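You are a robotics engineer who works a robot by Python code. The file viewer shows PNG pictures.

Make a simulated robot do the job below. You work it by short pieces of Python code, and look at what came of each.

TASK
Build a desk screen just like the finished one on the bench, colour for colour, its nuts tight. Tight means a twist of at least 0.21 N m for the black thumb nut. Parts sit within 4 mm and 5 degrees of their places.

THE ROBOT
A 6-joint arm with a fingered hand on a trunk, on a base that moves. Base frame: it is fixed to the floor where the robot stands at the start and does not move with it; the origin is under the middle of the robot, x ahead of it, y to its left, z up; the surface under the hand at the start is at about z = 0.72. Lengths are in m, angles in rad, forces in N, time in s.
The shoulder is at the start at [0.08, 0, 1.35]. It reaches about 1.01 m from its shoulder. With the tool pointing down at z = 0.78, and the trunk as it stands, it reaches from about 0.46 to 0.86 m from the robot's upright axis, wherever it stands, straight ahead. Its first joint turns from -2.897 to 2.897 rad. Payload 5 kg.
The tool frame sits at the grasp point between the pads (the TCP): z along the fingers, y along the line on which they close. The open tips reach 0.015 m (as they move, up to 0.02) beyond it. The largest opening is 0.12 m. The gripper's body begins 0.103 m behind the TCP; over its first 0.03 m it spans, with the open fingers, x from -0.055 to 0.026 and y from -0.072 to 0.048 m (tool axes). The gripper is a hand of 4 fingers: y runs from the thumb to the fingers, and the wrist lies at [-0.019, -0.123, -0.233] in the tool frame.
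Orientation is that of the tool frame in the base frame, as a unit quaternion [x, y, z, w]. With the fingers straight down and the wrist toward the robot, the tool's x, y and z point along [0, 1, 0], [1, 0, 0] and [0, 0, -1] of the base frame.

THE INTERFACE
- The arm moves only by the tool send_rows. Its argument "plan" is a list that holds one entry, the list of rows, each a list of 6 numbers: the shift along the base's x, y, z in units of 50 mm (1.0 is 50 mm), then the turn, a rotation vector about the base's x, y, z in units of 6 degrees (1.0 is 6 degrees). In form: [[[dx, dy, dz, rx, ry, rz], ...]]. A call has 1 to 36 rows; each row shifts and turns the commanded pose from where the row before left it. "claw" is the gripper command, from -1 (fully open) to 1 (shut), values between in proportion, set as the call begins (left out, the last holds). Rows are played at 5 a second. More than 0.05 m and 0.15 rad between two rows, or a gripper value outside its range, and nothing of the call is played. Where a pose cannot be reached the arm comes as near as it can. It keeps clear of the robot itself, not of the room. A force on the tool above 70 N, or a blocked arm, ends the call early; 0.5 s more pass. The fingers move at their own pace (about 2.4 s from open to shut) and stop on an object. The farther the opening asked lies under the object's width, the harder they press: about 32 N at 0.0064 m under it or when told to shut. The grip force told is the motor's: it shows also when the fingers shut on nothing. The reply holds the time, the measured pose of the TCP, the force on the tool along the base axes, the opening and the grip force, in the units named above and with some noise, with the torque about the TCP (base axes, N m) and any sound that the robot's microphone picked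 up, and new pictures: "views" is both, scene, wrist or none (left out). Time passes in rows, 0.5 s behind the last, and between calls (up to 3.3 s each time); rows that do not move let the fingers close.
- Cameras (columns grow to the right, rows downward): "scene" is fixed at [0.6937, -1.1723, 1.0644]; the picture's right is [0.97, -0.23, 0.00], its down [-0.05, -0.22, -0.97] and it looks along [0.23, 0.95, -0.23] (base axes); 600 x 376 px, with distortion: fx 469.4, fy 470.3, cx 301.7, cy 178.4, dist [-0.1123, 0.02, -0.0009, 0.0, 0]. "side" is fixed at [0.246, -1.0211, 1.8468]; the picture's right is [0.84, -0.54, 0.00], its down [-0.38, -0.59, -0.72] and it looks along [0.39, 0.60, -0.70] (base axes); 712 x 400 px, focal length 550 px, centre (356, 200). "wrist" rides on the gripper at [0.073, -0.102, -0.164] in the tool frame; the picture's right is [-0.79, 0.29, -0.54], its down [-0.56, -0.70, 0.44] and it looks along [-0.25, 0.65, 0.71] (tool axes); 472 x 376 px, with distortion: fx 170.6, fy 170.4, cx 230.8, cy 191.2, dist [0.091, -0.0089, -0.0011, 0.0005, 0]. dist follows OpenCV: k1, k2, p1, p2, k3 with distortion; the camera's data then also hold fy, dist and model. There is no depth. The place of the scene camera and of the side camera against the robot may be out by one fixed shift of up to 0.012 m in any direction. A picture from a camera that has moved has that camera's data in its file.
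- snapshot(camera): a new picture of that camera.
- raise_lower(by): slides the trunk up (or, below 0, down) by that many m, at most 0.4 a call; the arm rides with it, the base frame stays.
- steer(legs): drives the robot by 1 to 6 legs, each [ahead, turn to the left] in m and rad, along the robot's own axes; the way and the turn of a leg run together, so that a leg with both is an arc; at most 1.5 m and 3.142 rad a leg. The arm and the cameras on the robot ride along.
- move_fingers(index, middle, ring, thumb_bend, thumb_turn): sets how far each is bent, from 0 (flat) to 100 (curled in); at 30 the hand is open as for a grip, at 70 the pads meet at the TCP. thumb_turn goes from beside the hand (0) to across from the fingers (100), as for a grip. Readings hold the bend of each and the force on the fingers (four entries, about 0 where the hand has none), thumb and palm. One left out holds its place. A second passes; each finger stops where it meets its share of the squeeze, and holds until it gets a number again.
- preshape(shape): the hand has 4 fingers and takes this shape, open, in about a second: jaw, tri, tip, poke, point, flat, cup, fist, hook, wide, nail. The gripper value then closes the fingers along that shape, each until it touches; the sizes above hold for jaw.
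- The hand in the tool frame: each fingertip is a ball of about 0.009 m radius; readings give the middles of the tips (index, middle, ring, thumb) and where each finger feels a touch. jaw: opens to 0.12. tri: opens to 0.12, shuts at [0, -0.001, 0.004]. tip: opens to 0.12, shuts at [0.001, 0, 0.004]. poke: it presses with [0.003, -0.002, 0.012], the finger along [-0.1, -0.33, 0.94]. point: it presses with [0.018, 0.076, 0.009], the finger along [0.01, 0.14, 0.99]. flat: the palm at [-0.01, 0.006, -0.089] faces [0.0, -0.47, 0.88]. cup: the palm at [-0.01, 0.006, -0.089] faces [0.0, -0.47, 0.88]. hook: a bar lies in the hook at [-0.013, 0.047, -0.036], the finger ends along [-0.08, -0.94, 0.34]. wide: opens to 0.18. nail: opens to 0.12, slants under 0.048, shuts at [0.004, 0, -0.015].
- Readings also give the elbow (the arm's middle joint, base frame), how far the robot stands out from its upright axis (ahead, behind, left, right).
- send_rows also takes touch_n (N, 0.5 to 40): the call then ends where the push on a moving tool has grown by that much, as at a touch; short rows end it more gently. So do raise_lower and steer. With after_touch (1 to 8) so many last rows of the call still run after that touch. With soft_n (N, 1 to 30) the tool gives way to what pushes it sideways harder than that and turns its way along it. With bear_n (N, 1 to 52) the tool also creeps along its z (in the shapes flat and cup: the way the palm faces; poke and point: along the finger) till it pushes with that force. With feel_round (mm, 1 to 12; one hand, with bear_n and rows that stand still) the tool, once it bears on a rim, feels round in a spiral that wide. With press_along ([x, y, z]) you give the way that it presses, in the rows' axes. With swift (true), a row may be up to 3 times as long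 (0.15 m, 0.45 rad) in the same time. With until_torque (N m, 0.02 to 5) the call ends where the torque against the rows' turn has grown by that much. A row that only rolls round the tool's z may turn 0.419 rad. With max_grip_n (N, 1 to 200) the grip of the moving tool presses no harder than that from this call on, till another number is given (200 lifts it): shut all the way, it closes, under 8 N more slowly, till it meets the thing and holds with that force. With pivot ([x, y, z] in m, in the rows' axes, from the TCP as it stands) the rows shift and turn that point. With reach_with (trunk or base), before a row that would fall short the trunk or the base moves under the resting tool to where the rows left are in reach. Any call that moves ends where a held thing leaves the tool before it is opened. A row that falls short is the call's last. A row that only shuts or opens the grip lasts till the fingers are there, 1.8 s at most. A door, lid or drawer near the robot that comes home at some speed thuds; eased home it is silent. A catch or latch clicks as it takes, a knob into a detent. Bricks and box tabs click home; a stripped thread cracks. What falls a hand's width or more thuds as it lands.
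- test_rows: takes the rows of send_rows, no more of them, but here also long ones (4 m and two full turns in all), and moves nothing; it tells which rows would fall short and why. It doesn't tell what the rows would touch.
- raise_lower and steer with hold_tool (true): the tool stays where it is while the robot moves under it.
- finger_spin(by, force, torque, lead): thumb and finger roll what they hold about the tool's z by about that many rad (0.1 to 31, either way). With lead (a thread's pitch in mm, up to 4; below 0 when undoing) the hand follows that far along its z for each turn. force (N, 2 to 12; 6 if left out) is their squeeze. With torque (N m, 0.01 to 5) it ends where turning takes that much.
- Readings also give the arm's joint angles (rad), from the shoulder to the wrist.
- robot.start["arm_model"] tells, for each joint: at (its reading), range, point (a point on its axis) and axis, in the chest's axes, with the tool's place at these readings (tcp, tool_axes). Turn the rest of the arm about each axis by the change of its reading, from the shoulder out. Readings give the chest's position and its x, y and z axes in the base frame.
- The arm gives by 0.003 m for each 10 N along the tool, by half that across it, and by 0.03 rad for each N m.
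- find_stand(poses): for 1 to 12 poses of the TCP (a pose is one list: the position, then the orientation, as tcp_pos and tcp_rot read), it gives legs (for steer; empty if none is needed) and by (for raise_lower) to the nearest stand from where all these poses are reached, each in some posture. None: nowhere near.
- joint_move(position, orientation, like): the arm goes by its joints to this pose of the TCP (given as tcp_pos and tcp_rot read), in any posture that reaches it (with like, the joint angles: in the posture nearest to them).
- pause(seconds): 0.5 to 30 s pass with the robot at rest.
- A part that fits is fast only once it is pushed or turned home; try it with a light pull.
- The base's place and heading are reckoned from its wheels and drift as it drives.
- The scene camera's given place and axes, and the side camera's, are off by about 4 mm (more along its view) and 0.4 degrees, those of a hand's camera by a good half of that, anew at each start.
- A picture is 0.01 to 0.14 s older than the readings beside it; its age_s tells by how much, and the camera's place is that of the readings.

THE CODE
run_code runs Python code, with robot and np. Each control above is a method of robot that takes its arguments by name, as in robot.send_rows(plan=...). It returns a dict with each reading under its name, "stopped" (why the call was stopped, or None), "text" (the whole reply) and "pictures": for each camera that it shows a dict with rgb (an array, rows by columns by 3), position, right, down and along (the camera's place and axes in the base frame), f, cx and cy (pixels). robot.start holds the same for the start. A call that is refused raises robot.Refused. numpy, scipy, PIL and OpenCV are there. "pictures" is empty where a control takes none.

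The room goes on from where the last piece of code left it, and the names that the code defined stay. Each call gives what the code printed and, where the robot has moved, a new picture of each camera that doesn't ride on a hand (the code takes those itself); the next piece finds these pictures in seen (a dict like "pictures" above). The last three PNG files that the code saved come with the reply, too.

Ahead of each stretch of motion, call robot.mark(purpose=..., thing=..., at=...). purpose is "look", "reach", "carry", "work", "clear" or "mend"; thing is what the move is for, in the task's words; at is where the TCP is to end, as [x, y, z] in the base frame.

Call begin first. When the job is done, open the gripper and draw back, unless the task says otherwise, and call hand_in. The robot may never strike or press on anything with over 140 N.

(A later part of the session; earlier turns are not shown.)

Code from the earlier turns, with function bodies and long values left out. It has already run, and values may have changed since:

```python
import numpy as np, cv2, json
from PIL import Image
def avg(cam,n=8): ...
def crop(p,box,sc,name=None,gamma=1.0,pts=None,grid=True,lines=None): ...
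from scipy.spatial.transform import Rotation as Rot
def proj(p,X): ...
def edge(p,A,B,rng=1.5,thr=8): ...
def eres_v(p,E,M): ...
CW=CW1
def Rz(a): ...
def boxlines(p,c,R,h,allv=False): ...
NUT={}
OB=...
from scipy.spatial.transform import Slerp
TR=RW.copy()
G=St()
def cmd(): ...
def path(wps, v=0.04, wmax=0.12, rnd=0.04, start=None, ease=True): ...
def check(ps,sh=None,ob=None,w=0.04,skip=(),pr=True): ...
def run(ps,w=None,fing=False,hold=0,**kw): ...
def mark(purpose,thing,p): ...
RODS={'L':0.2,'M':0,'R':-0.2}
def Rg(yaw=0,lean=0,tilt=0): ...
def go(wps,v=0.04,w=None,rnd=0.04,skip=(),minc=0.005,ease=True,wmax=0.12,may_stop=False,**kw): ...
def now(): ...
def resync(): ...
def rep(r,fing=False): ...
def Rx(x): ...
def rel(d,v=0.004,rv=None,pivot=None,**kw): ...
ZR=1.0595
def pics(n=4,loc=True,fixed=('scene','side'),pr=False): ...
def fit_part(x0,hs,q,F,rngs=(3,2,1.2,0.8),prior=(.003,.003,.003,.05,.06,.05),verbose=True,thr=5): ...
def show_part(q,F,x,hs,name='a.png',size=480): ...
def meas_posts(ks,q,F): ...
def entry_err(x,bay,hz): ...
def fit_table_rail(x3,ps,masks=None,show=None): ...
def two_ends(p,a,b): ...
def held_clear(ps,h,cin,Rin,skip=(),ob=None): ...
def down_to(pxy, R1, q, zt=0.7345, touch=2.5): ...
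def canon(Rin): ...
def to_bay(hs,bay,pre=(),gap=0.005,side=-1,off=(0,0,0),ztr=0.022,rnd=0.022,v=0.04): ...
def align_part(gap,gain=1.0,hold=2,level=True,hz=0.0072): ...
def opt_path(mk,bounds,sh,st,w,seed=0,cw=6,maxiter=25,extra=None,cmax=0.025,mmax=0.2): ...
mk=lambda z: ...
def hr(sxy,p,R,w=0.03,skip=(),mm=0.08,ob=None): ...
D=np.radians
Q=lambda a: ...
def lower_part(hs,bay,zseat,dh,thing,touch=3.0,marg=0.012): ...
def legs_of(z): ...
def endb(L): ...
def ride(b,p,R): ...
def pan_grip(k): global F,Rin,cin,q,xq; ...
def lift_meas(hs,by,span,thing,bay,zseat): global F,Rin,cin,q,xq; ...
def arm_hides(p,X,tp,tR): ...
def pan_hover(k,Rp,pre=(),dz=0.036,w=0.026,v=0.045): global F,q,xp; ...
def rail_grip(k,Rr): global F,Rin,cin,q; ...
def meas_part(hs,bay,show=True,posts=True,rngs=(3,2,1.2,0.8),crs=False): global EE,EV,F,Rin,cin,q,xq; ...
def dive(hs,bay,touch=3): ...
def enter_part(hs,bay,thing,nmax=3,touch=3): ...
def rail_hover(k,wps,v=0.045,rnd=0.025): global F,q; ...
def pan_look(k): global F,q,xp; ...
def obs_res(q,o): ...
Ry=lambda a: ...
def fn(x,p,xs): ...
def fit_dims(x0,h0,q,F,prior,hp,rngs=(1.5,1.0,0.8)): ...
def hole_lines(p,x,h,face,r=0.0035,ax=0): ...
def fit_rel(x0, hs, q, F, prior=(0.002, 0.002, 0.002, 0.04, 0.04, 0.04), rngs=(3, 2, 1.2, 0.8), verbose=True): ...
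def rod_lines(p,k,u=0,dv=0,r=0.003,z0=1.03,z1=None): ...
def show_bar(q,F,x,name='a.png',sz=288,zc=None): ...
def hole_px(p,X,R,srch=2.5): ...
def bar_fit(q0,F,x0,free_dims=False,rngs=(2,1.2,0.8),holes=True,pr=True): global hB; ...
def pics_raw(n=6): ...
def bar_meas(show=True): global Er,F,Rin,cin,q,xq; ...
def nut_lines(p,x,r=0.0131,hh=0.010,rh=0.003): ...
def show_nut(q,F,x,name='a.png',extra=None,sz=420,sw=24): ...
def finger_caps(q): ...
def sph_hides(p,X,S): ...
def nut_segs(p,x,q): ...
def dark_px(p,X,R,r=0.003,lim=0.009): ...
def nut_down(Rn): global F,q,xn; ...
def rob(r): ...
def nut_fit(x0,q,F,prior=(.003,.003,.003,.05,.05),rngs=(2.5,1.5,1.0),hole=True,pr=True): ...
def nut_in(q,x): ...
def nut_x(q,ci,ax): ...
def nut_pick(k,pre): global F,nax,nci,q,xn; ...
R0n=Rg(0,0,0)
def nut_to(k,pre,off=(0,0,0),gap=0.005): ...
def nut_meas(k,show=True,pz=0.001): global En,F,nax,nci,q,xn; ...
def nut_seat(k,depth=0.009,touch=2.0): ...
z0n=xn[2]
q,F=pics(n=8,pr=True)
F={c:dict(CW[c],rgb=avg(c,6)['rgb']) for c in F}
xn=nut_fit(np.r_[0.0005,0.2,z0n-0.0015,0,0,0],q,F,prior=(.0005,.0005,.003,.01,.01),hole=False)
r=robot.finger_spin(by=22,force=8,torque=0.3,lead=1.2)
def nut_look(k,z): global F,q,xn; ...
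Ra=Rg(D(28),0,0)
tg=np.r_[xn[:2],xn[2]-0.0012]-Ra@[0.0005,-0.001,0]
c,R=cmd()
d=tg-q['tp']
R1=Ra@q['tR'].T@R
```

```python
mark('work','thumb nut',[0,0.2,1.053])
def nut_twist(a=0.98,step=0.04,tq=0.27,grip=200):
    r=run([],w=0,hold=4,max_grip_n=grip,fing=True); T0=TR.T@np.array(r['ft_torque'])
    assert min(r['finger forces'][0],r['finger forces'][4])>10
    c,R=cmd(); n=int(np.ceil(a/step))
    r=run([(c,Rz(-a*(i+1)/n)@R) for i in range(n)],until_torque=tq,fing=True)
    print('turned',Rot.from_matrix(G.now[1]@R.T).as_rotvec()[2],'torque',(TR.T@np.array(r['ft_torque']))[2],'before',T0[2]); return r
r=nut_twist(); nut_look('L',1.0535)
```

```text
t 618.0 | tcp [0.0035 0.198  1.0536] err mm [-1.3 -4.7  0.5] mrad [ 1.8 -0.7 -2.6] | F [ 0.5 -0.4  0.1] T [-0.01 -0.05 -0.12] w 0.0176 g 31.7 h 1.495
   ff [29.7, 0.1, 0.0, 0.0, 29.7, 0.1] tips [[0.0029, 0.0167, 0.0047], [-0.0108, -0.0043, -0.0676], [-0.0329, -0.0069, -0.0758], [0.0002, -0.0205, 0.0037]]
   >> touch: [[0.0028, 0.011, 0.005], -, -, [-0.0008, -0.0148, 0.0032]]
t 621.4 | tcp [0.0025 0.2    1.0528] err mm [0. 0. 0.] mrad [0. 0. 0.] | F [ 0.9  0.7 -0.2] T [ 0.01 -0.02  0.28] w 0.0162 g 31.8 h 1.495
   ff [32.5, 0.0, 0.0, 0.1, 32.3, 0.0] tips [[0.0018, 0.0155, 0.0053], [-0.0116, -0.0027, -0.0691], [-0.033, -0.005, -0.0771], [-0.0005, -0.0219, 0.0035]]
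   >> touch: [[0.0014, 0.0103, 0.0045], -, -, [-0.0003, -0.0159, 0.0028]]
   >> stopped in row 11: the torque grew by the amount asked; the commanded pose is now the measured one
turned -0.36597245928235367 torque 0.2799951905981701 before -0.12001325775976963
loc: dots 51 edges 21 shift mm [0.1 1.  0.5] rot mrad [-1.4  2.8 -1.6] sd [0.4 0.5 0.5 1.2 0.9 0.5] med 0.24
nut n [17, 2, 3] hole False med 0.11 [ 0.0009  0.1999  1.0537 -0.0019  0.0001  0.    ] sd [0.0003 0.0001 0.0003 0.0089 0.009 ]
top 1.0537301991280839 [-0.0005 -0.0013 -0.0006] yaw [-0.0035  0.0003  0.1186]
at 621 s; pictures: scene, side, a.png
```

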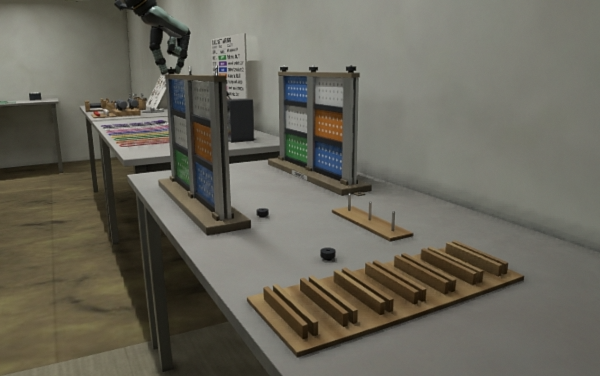

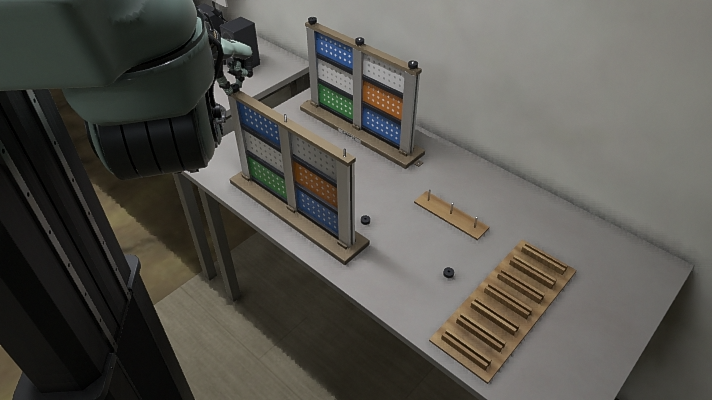

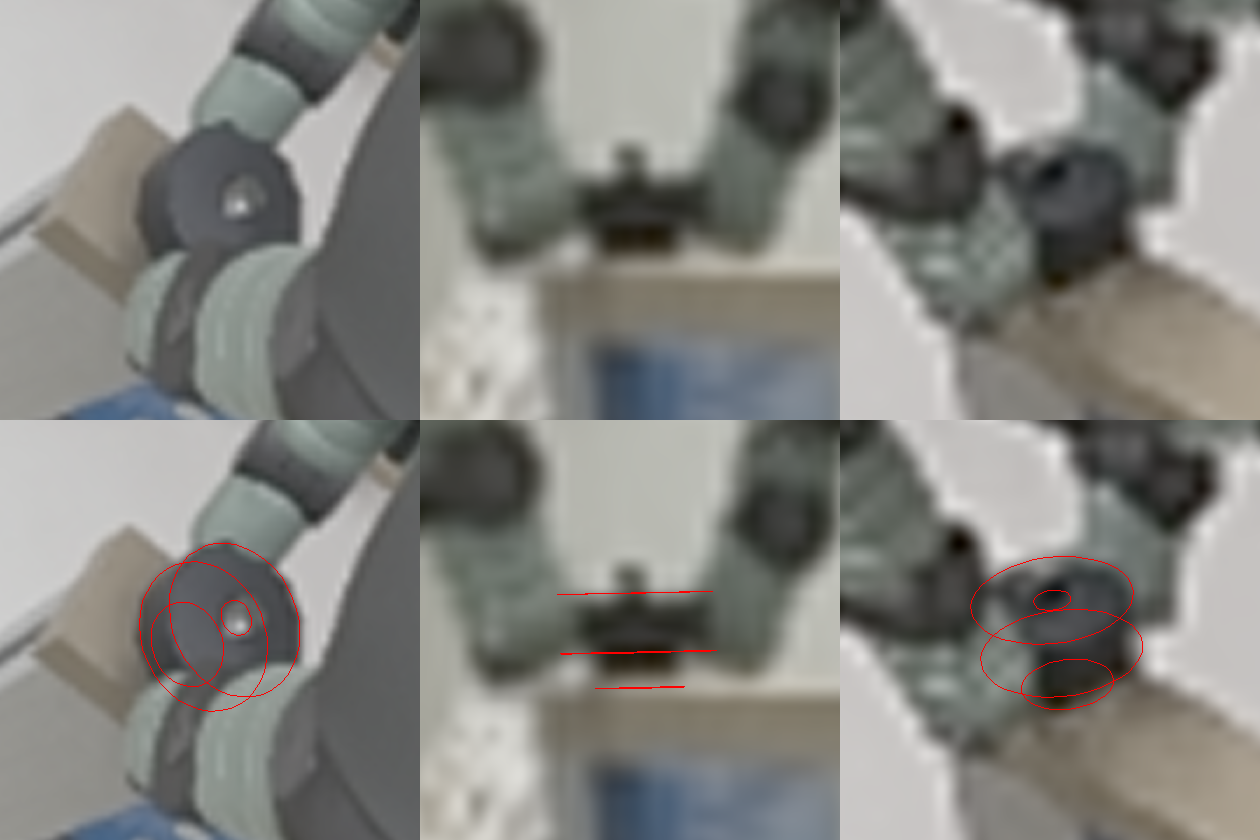

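```python
c,R=cmd()
Rn=Rg(D(8))
pg=np.r_[NUT['n3'][:2],0.735]
wps=[(c+[0,0,0.03],R),([0.01,0.12,1.115],R0n),([0.05,-0.30,1.11],R0n),(pg+[-0.005,0.02,0.14],Rn),(pg+[0,0,0.025],Rn)]
ps=path(wps,0.045,0.12,0.03); print(len(ps)); check(ps[3:],w=0.04)
mark('clear','thumb nut',c+[0,0,0.03])
r=run([],w=0.04,hold=1,max_grip_n=10,fing=True)
assert r['gripper_width']>0.034
```

```text
23
rows 20 clear 0.067 rodR/17 at row 7; joint margin 0.25 at row 7
t 623.1 | tcp [0.0021 0.1992 1.0537] err mm [-0.4 -0.7  0.8] mrad [ -1.7   1.8 -10.4] | F [ 0.5  0.2 -0.4] T [ 0.05 -0.02 -0.01] w 0.0399 g 0.1 h 1.495
   ff [0.1, 0.0, 0.0, 0.0, 0.1, 0.0] tips [[0.0006, 0.0285, 0.0053], [-0.0111, -0.0042, -0.0586], [-0.0322, -0.0086, -0.0659], [0.0003, -0.0298, 0.0033]]
at 623 s; pictures: scene, side
```

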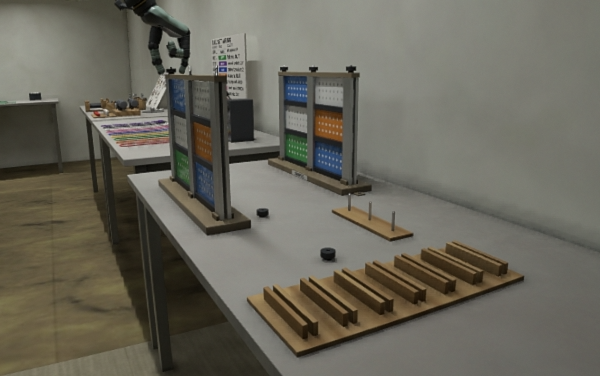

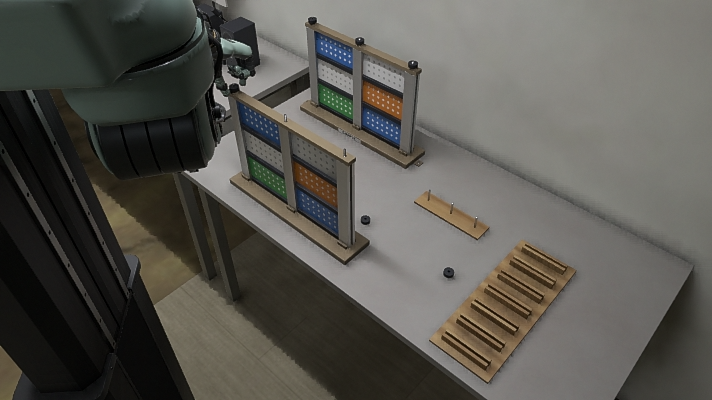

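```python
mark('reach','thumb nut',pg)
go(wps,v=0.045,rnd=0.03,skip=('rodL','top','pL'),w=0.04,max_grip_n=10,hold=1)
q,F=pics(n=6,pr=True)
xn=nut_fit(np.r_[NUT['n3'][:2],0.734,0,0,0],q,F,prior=(.003,.003,.002,.002,.002)); show_nut(q,F,xn); print(q['tp'])
# L nut vs sample from the scene camera
sc=dict(CW['scene'],rgb=avg('scene',10)['rgb']); sd=dict(CW['side'],rgb=avg('side',10)['rgb'])
a=crop(sc,(158,58,238,88),12,gamma=0.7); b=crop(sc,(275,58,365,88),12*80/90,gamma=0.7)
im=Image.new('RGB',(960,700)); im.paste(a,(0,0)); im.paste(b,(0,365)); im.save('b.png')
```

```text
rows 23 clear 0.067 rodR/17 at row 10; joint margin 0.25 at row 10
t 628.2 | tcp [ 0.1075 -0.4587  0.7595] err mm [ 0.4  0.4 -0.5] mrad [ -2.4   1.8 -12.1] | F [-0.5  1.4 -0.3] T [-0.02 -0.03 -0.01] w 0.0399 g 0.1 h 1.495
loc: dots 0 edges 0 shift mm [0. 0. 0.] rot mrad [0. 0. 0.] sd [1.5 1.5 1.5 3.  3.  3. ] med 0.0
nut n [24, 11, 8] hole True med 0.15 [ 0.1089 -0.4592  0.7341 -0.     -0.      0.    ] sd [0.0002 0.0001 0.0002 0.002  0.002 ]
[ 0.1075 -0.4587  0.7595]
at 628 s; pictures: scene, side, a.png, b.png
```

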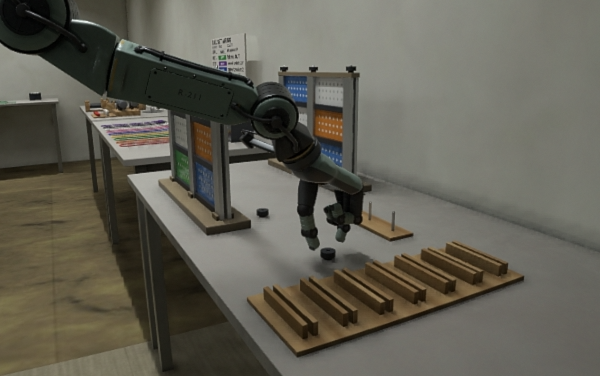

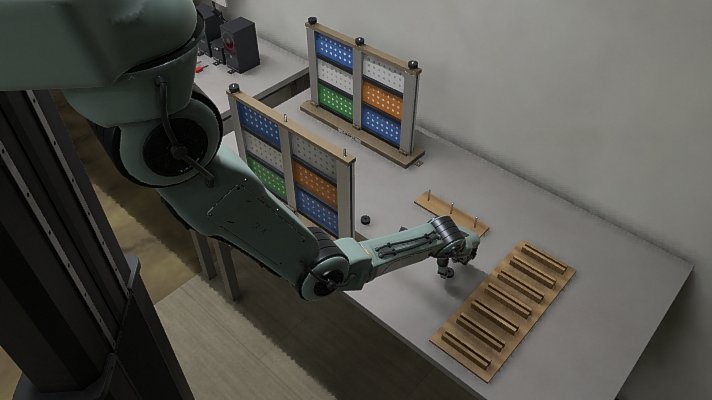

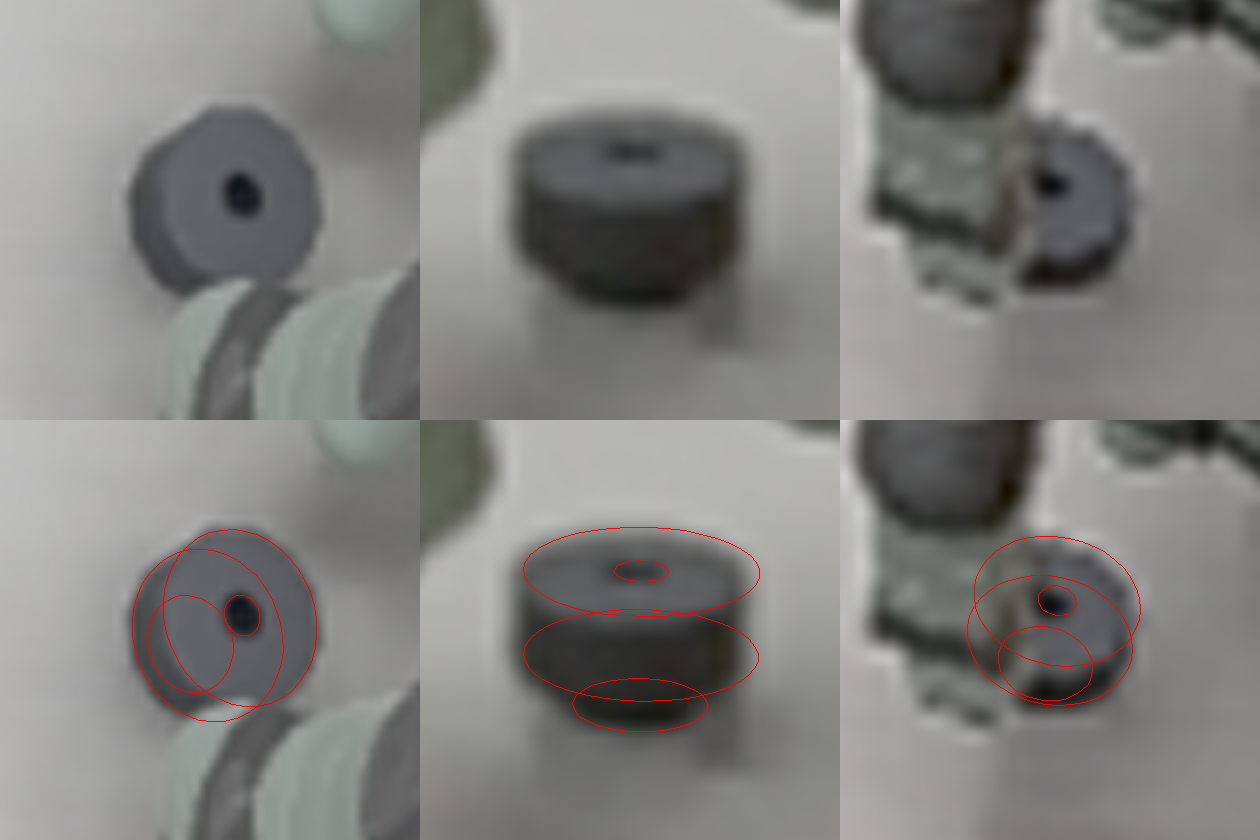

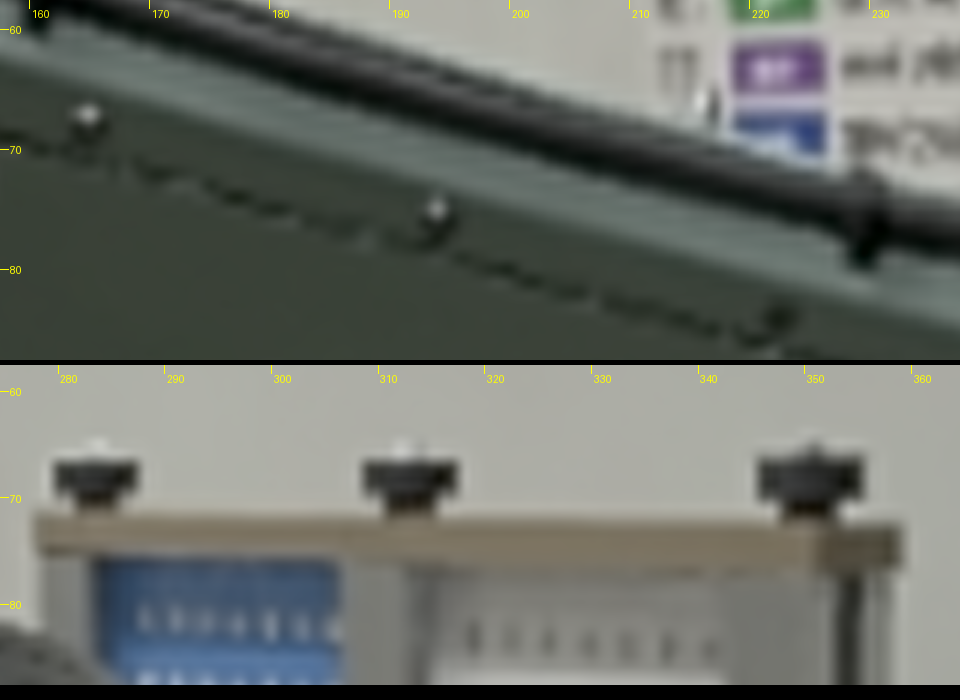

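```python
mark('reach','thumb nut',np.r_[xn[:2],0.735])
r,ci=nut_down(Rn)
```

```text
t 631.2 | tcp [ 0.1099 -0.4615  0.7348] err mm [0. 0. 0.] mrad [0. 0. 0.] | F [ 0.2  0.3 -0.1] T [ 0.   -0.03 -0.02] w 0.0395 g 0.1 h 1.495
   ff [0.4, 0.0, 0.0, 0.0, 0.0, 0.0] tips [[0.0006, 0.0285, 0.0053], [-0.0113, -0.0054, -0.0556], [-0.0322, -0.0086, -0.0659], [0.0003, -0.0298, 0.0033]]
   >> touch: [[0.0036, 0.032, 0.0167], -, -, -]
   >> stopped in row 12: the force on the tool changed by as much as was asked; the commanded pose now lies on the row's line, as far along as the tool got
nut n [30] hole True med 0.07 [ 0.1079 -0.4598  0.7343 -0.0001 -0.      0.    ] sd [0.0002 0.0001 0.0003 0.002  0.002 ]
in tool [ 0.002  -0.0017  0.0005] [ 0.1099 -0.4615  0.7348] tilt [ 0.0022 -0.0007  0.004 ]
at 631 s; pictures: scene, side, a.png
```

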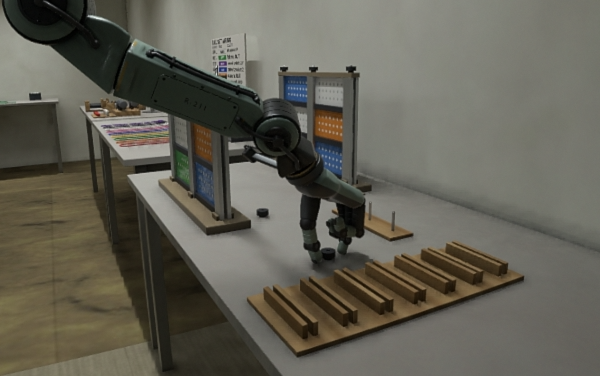

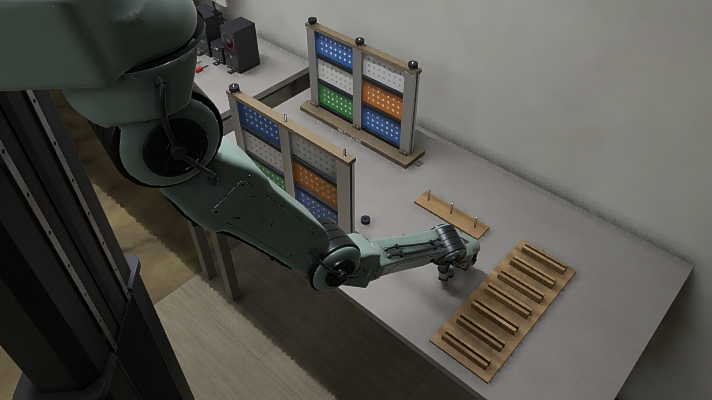

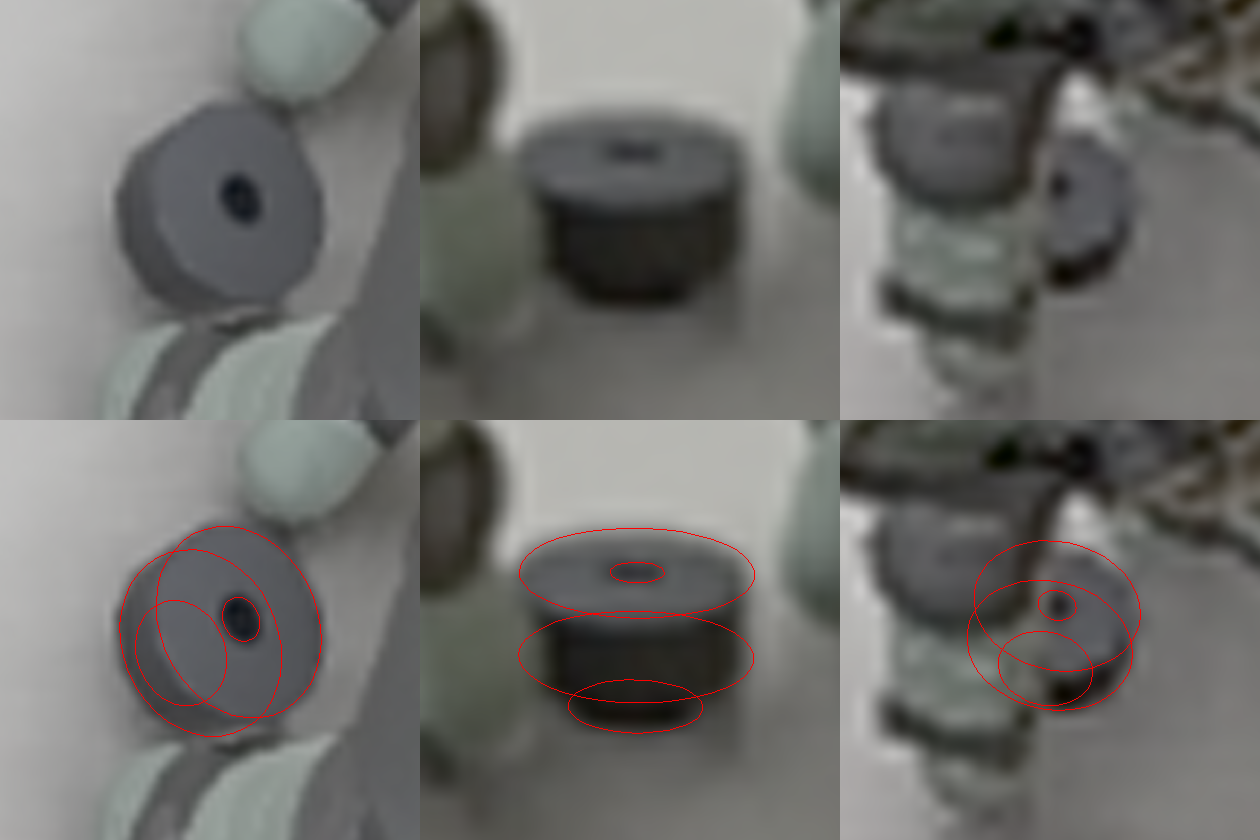

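```python
c,R=cmd()
nut_pick('M',[(c+[-0.003,0.005,0.085],Rn)])
pt=np.array([0,0,ZR+0.0158+0.005])
pre=[([0.07,-0.36,1.07],R0n),([0.03,-0.27,1.11],R0n),([0.005,-0.06,1.11],R0n)]
ps=path(pre+[(pt+[0.002,-0.012,0.022],R0n),(pt,R0n)],0.045,0.12,0.022); check(ps[:-4],w=0.025); check(ps,w=0.025)
```

```text
t 633.1 | tcp [ 0.1099 -0.4616  0.7349] err mm [-0.  -0.1  0.1] mrad [-0.1  0.1  0.2] | F [ 0.1 -0.1  0.7] T [0.05 0.01 0.02] w 0.0228 g 4.0 h 1.495
   ff [5.2, 0.0, 0.1, 0.0, 4.0, 0.0] tips [[0.0013, 0.0191, 0.0058], [-0.0111, -0.0034, -0.0659], [-0.0333, -0.0068, -0.0753], [0.0001, -0.0234, 0.003]]
   >> touch: [[0.0032, 0.0137, 0.0064], -, -, [0.0028, -0.016, 0.0033]]
nut n [21] hole True med 0.08 [ 0.1078 -0.4591  0.7348 -0.0064 -0.009   0.    ] sd [0.0002 0.0001 0.0002 0.0187 0.0165]
in tool [ 0.0028 -0.0017  0.0001] [ 0.0097 -0.0071 -0.9999]
rows 5 clear 0.108 table/8 at row 0; joint margin 0.25 at row 0
t 634.6 | tcp [ 0.106  -0.4539  0.8175] err mm [-0.9  2.6 -2.3] mrad [2.3 0.7 4.4] | F [0.1 0.4 0.7] T [-0.02 -0.03  0.03] w 0.0225 g 4.5 h 1.495
   ff [3.9, 0.1, 0.1, 0.0, 3.6, 0.0] tips [[0.0013, 0.0191, 0.0049], [-0.0117, -0.0034, -0.0683], [-0.0334, -0.0043, -0.0768], [0.0001, -0.0234, 0.003]]
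   >> touch: [[0.0018, 0.0126, 0.0045], -, -, [0.0029, -0.0144, 0.0032]]
loc: dots 0 edges 0 shift mm [0. 0. 0.] rot mrad [0. 0. 0.] sd [1.5 1.5 1.5 3.  3.  3. ] med 0.0
nut n [21, 6, 5] hole True med 0.09 [ 0.1042 -0.4514  0.8173 -0.0102 -0.0072  0.    ] sd [0.0002 0.0001 0.0002 0.0138 0.0144]
in tool [ 0.0028 -0.0014  0.0002] [ 0.0135 -0.0061 -0.9999]
rows 13 clear 0.065 rodR/17 at row 10; joint margin 0.23 at row 10
rows 17 clear 0.041 rodM/17 at row 16; joint margin 0.23 at row 10
at 635 s; pictures: scene, side, a.png
```

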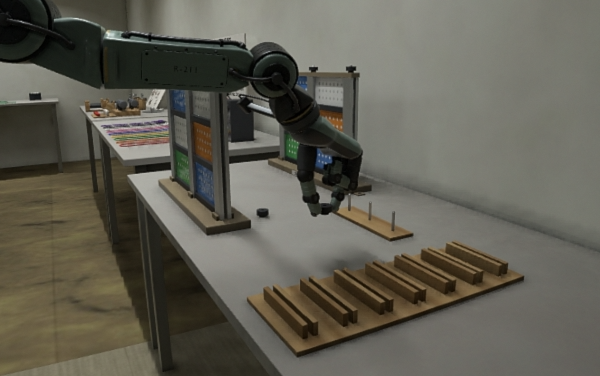

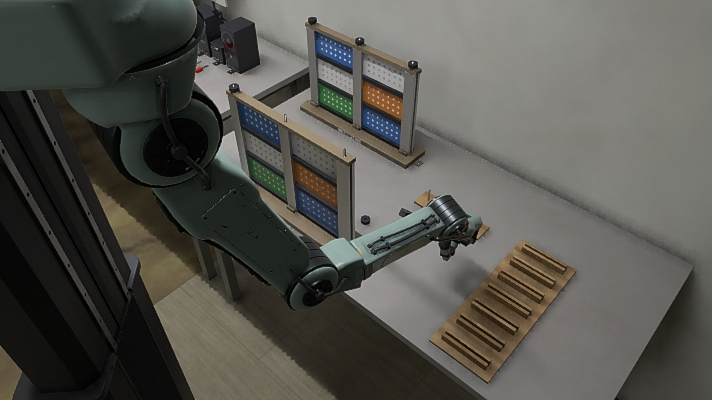

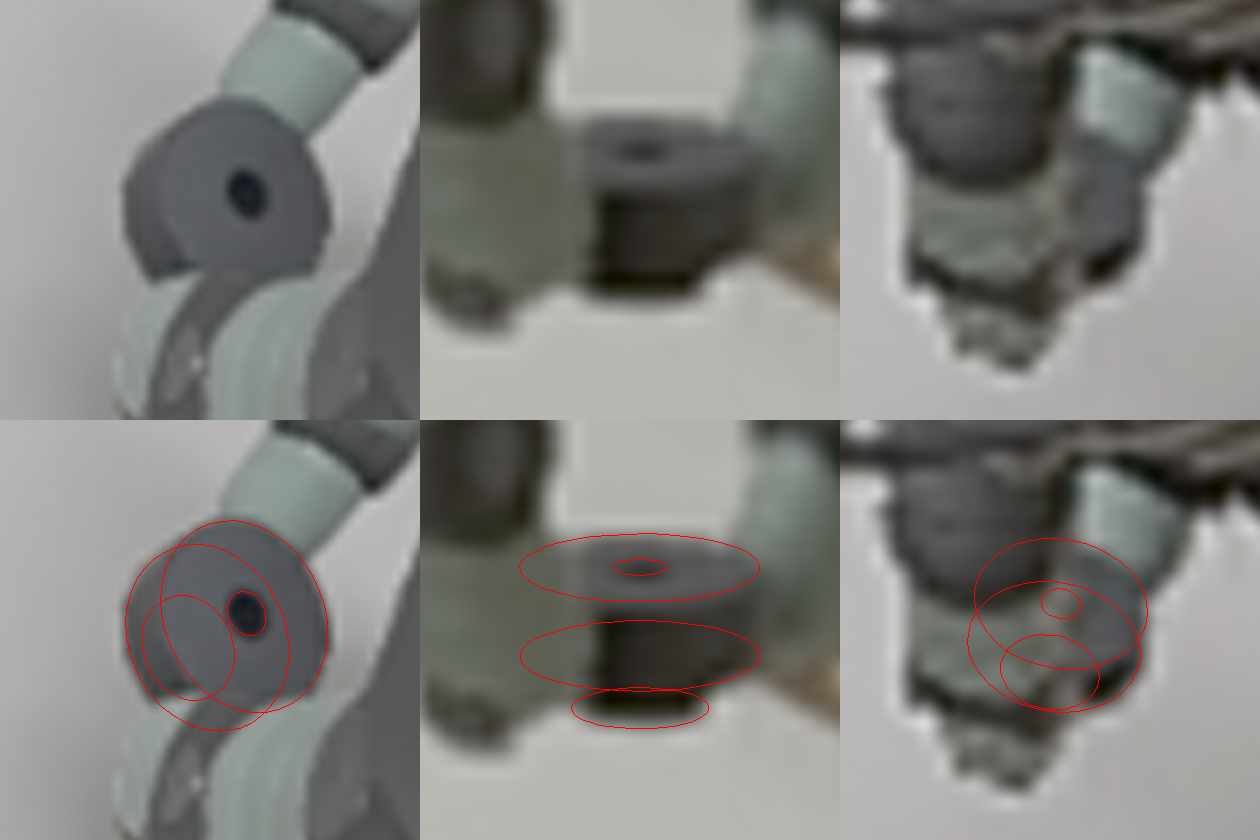

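```python
nut_to('M',pre)
nut_meas('M')
```

```text
rows 17 clear 0.040 rodM/17 at row 16; joint margin 0.23 at row 11
t 638.7 | tcp [ 0.0033 -0.0004  1.0794] err mm [ 1.9  2.4 -1.1] mrad [-1.6  2.8 -3. ] | F [ 0.9  0.2 -0.1] T [ 0.02  0.   -0.01] w 0.0209 g 3.9 h 1.495
   ff [3.4, 0.1, 0.0, 0.0, 3.2, 0.1] tips [[0.0028, 0.0193, 0.0045], [-0.0117, -0.0034, -0.0683], [-0.0332, -0.0061, -0.0762], [-0.0001, -0.0226, 0.0038]]
   >> touch: [[0.0018, 0.0123, 0.005], -, -, [0.0032, -0.0162, 0.004]]
loc: dots 112 edges 33 shift mm [-0.2  1.   1. ] rot mrad [ 0.9  4.7 -1.4] sd [0.2 0.5 0.4 0.7 0.7 0.6] med 0.24
nut n [21, 3, 5] hole True med 0.12 [ 0.0011  0.0032  1.0777 -0.0025 -0.0177  0.    ] sd [0.0002 0.0001 0.0003 0.0185 0.0179]
in tool [ 0.0025 -0.0011  0.0021] [ 0.0017 -0.0252 -0.9997] hub-rod mm [1.4 3.1 2.4] tool tilt mrad [-1.  8. -4.]
at 639 s; pictures: scene, side, a.png
```

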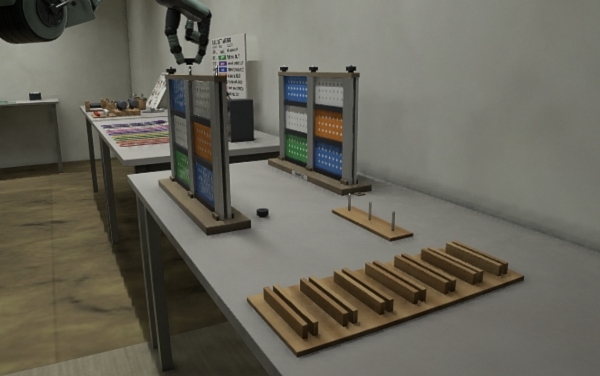

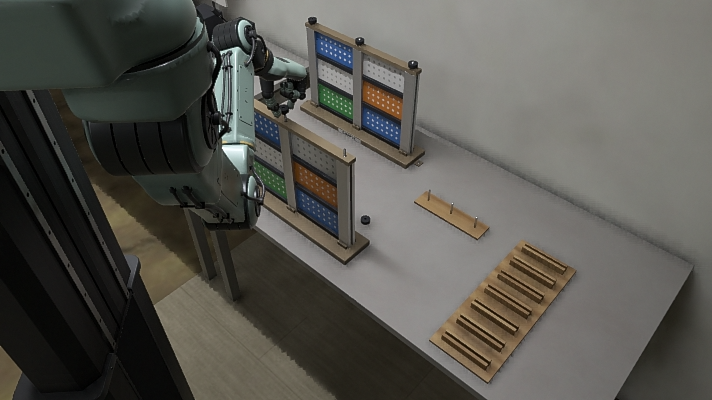

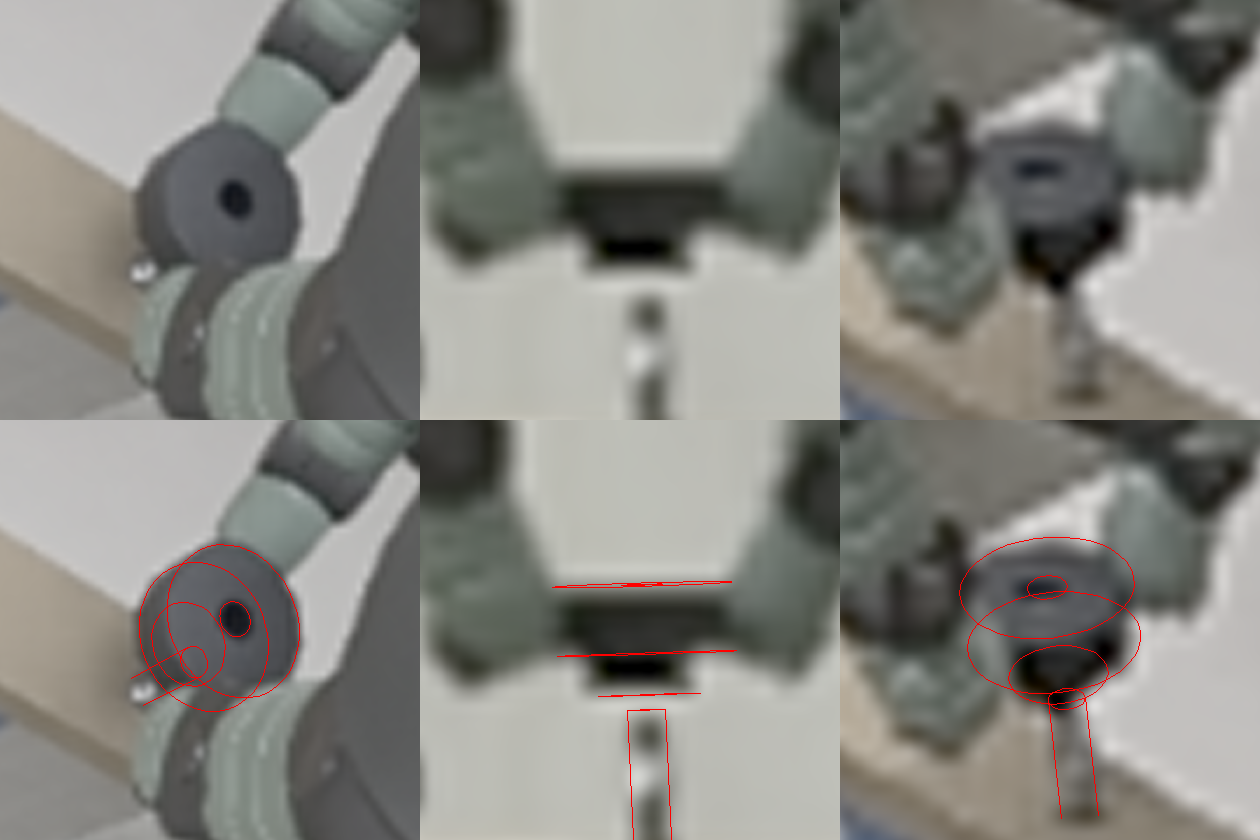

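```python
sc=dict(CW['scene'],rgb=avg('scene',16)['rgb']); sd=dict(CW['side'],rgb=avg('side',16)['rgb'])
print('scene pos',sc['position'],'side',sd['position'],'wrist',q['position'])
g=sc['rgb'].astype(float).mean(2)
hub=xn[:3]-0.0158*Rx(xn)[:,2]
print('model hub px',proj(sc,hub[None]),'rod tip px',proj(sc,np.array([[0,0,ZR],[0,0,1.04]])))
np.set_printoptions(linewidth=200)
print(np.arange(180,200)); 
for y in range(56,76): print(y,np.round(g[y,180:200]).astype(int))
cc=np.round(proj(sd,hub[None])[0]).astype(int); print(proj(sd,hub[None]),proj(sd,np.array([[0,0,ZR],[0,0,1.0376]])))
a=crop(sc,(176,52,204,80),22,gamma=0.6); b=crop(sd,(cc[0]-14,cc[1]-14,cc[0]+14,cc[1]+14),22,gamma=0.6)
im=Image.new('RGB',(1232,616)); im.paste(a,(0,0)); im.paste(b,(616,0)); im.save('a.png')
cc=np.round(proj(q,hub[None])[0]).astype(int)
crop(q,(cc[0]-30,cc[1]-30,cc[0]+30,cc[1]+25),16,'b.png',gamma=0.6,lines=rod_lines(q,'M',z0=1.0376,r=0.0028)+boxlines(q,*OB['top']) if False else rod_lines(q,'M',z0=1.0376,r=0.0028))
```

```text
scene pos [-0.3054 -1.1297  1.0544] side [-0.7045 -0.8795  1.8452] wrist [-0.0986  0.0755  1.2458]
model hub px [[189.729   64.4597]] rod tip px [[189.5453  65.4816]
 [189.936   73.7715]]
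[180 181 182 183 184 185 186 187 188 189 190 191 192 193 194 195 196 197 198 199]
56 [ 44  45  53  92 139 145 147 147 148 150 150 149 148 149 150 125  71  64  55  50]
57 [ 51  51  51  64 126 146 149 152 154 153 152 151 149 149 142  90  63  61  52  46]
58 [55 51 48 46 67 68 66 69 68 69 67 67 65 65 64 57 59 56 49 43]
59 [46 44 43 39 26 13 10 12 12 13 13 13 13 13 18 43 50 50 45 41]
60 [42 41 41 39 24  6  6  9  9 10 11 11 11 10 11 26 33 38 38 37]
61 [42 40 38 36 21  9  6 10 12 12 13 13 12 20 20 22 22 31 35 33]
62 [35 36 39 53 52 50 15  6 10  9  8 14 32 81 79 60 36 36 36 30]
63 [ 36  61  87 116 127 123  45   1   0   0   0   7  61 148 147 135 106  85  61  51]
64 [105 130 138 145 146 144  65  44  46  47  46  44  61 149 150 149 150 149 115 123]
65 [145 146 143 143 142 149 146 154 159 158 156 158 149 149 145 145 147 149 146 147]
66 [145 143 141 143 145 148 148 151 142  96  81 134 145 143 143 144 145 146 146 146]
67 [144 141 141 143 146 147 145 146 124  55  34 115 142 142 143 144 145 146 146 145]
68 [144 142 141 144 146 148 146 146 128  89  62 112 139 142 143 144 145 145 145 145]
69 [145 142 141 144 146 148 147 145 140 159 122 114 138 142 142 143 145 145 146 146]
70 [145 141 140 144 147 148 146 143 141 172 106  99 138 141 141 142 144 145 146 146]
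71 [144 141 140 143 146 147 146 145 137 100  47  96 139 141 140 141 143 144 145 145]
72 [143 140 139 142 145 145 145 145 140  74  33 101 141 140 140 141 142 144 145 144]
73 [144 143 142 144 147 146 146 147 149  81  37 102 141 141 141 142 143 144 145 145]
74 [145 149 149 147 146 143 136 136 133  75  37  70 121 131 132 132 134 135 138 140]
75 [68 69 68 68 67 67 70 74 70 59 57 58 70 84 86 86 85 87 91 99]
[[284.051  112.2436]] [[284.5753 113.8042]
 [285.3861 121.1136]]
at 639 s; pictures: a.png, b.png
```

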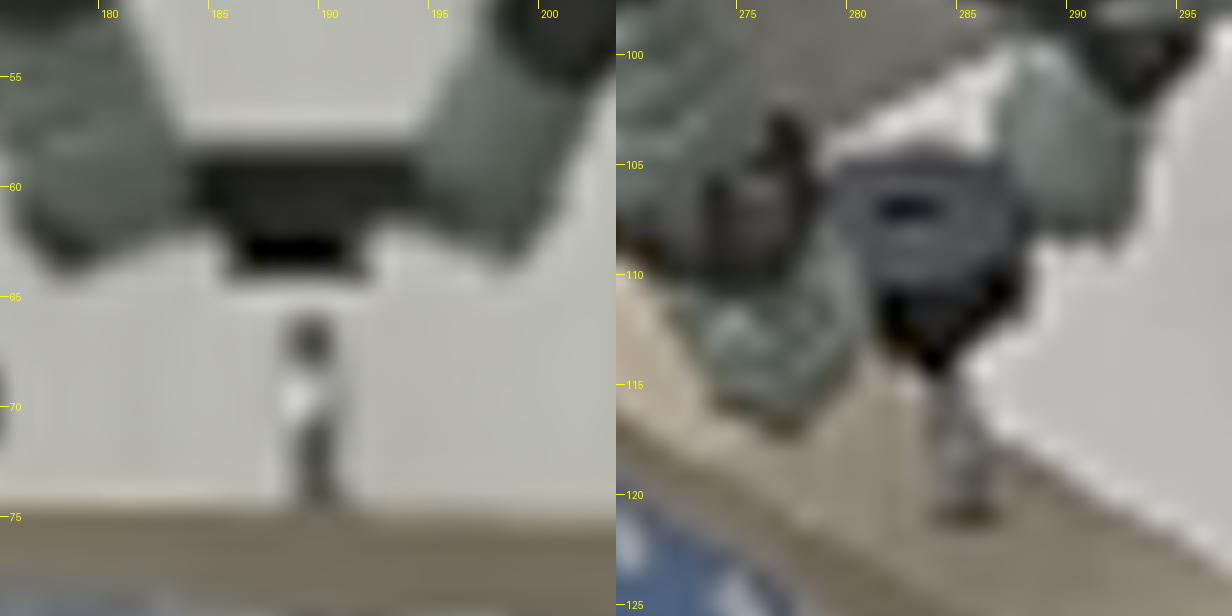

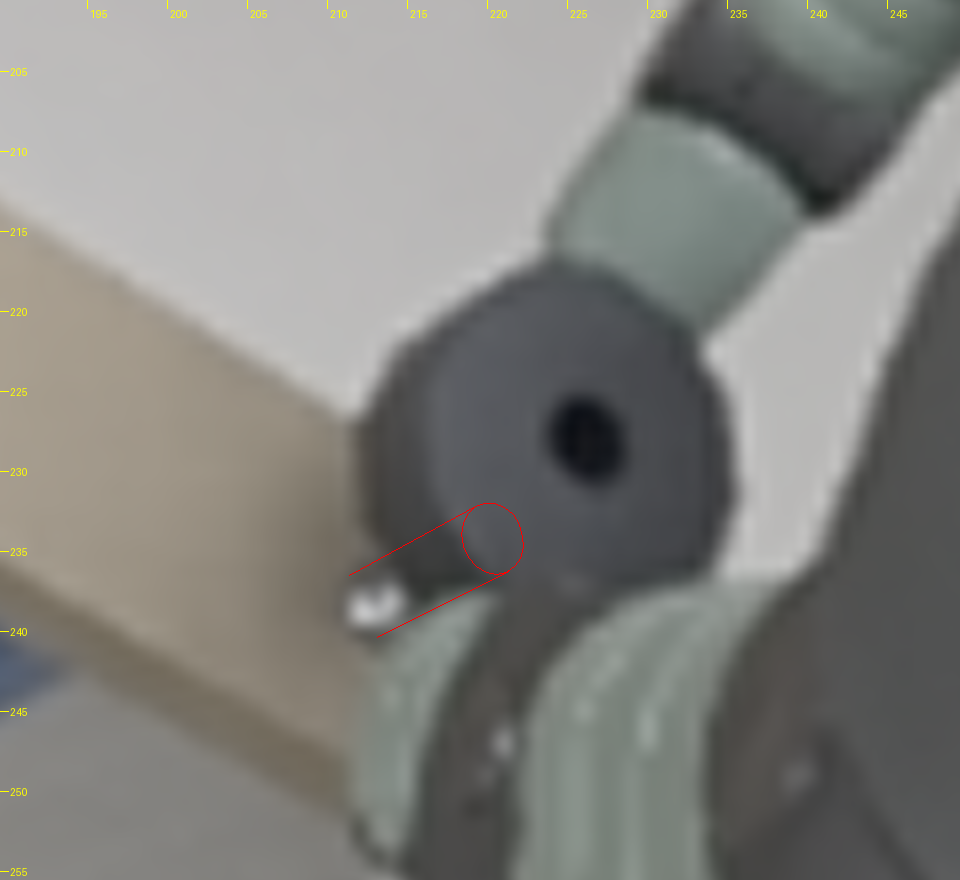

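```python
def seg(p,a,b,n=30): return [tuple(x) for x in proj(p,np.linspace(a,b,n))]
Ls=[seg(q,[s*0.013,-0.2,1.0376],[s*0.013,0.2,1.0376],80) for s in(-1,1)]+[seg(q,[-0.013,-0.2,1.0264],[-0.013,0.2,1.0264],80)]
crop(q,(150,180,300,300),8,'a.png',gamma=0.7,lines=Ls+rod_lines(q,'M',z0=1.0376,r=0.0028)+rod_lines(q,'R',z0=1.0376,r=0.0028))
crop(q,(0,0,472,376),2,'b.png',gamma=0.7,lines=Ls+rod_lines(q,'L',z0=1.0376,r=0.0028)+rod_lines(q,'R',z0=1.0376,r=0.0028))
for s,z in((-1,1.0376),(1,1.0376),(-1,1.0264)):
    out=[]
    for v in np.arange(0.02,0.1,0.012):
        a=np.array([s*0.013,v,z]); b=a+[0,0.01,0]; m=edge(q,a,b,2.0,4)
        if m is None: out.append(None); continue
        M=np.array(m[0]); 
        e0=eres_v(q,np.array([[a,b]]),M[None]); e1=eres_v(q,np.array([[a,b]])+[0.001,0,0],M[None])
        out.append(round(float(-e0.mean()/(e1.mean()-e0.mean())),2))
    print(s,z,'edge is at du mm',out)
```

```text
-1 1.0376 edge is at du mm [0.98, 0.95, 0.9, 0.95, 0.91, 0.87, 0.86]
1 1.0376 edge is at du mm [1.29, 1.33, 1.28, 1.24, 1.34, 1.27, 1.27]
-1 1.0264 edge is at du mm [0.61, 0.6, -2.03, -2.24, 0.59, 0.6, 0.63]
at 639 s; pictures: a.png, b.png
```

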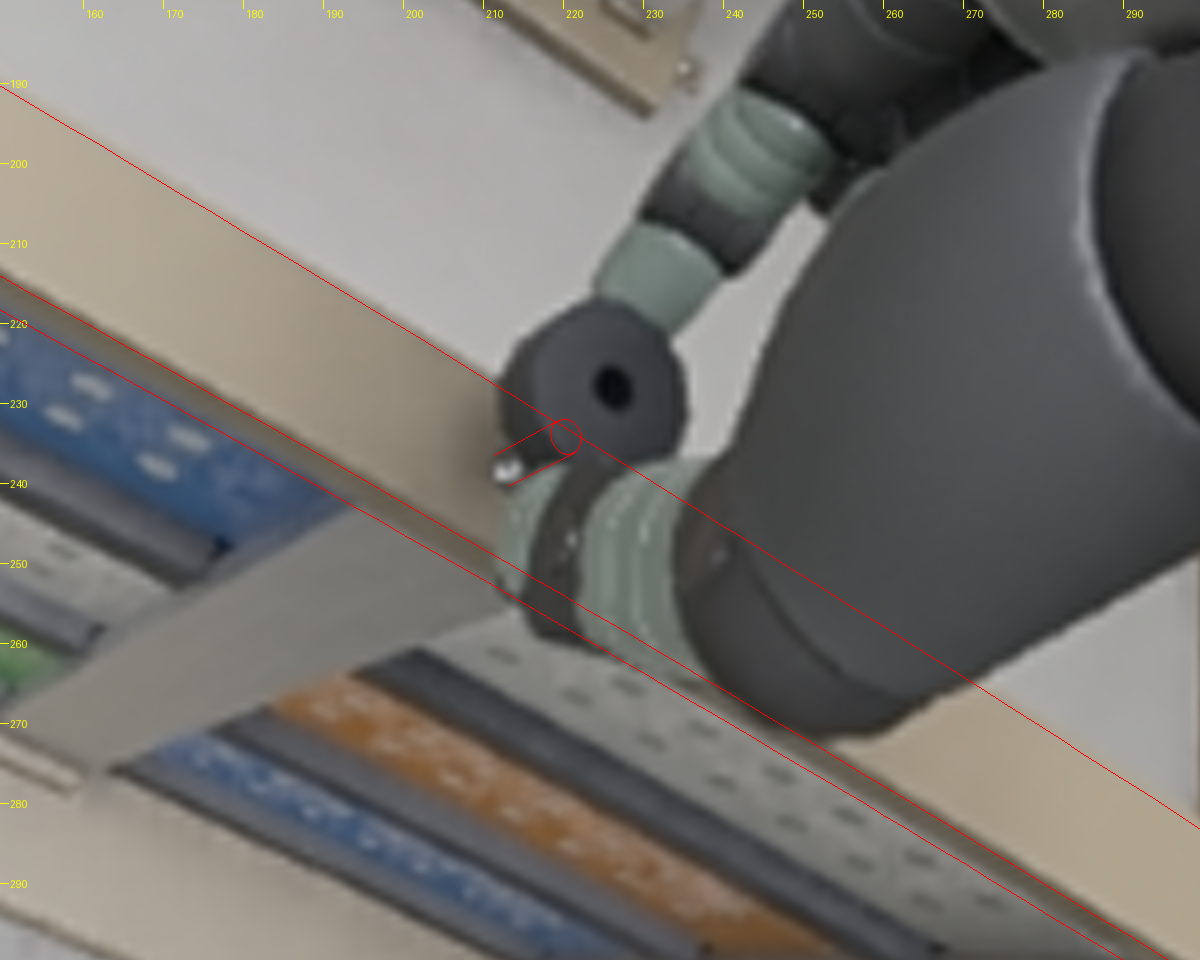

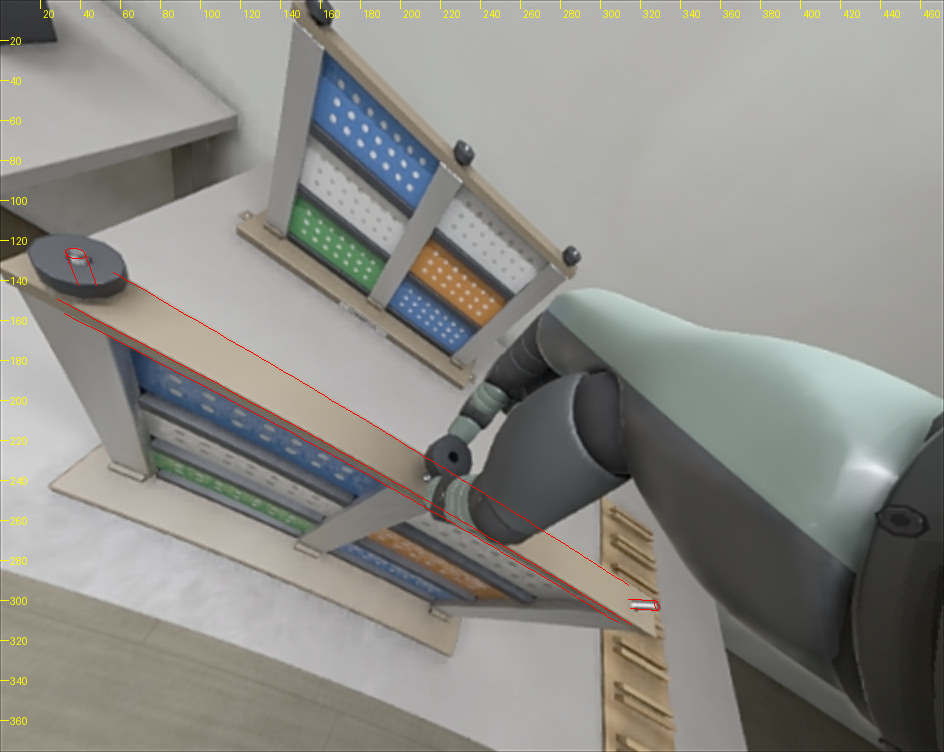

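```python
En=np.array([-0.0005,0.0030,0.0029])
mark('carry','thumb nut',[0.003,-0.003,1.06])
r=nut_seat('M',depth=0.0195)
```

```text
t 643.0 | tcp [ 0.0008 -0.0063  1.0583] err mm [0. 0. 0.] mrad [0. 0. 0.] | F [ 0.7  0.3 -2.2] T [-0.02 -0.01  0.01] w 0.0225 g 4.3 h 1.496
   ff [3.8, 0.1, 0.1, 0.1, 2.3, 0.1] tips [[0.0018, 0.0201, 0.0043], [-0.0106, -0.0042, -0.0663], [-0.0327, -0.0058, -0.075], [0.0001, -0.0218, 0.0028]]
   >> touch: [[0.0029, 0.0129, 0.0049], -, -, [0.0027, -0.014, 0.0031]]
   >> stopped in row 19: the force on the tool changed by as much as was asked; the commanded pose now lies on the row's line, as far along as the tool got
loc: dots 112 edges 33 shift mm [0.2 1.8 2.5] rot mrad [-0.5  1.2 -1.5] sd [0.2 0.6 0.4 0.7 0.6 0.9] med 0.24
nut n [21, 3, 5] hole True med 0.11 [ 0.0003 -0.0006  1.0584  0.0018 -0.0125  0.    ] sd [0.0002 0.0002 0.0003 0.0186 0.019 ]
in tool [ 0.0041 -0.0004  0.0023] [-0.0031 -0.0186 -0.9998] hub-rod mm [  0.5  -0.6 -16.9] tool tilt mrad [-1.  6. -4.]
at 643 s; pictures: scene, side, a.png
```

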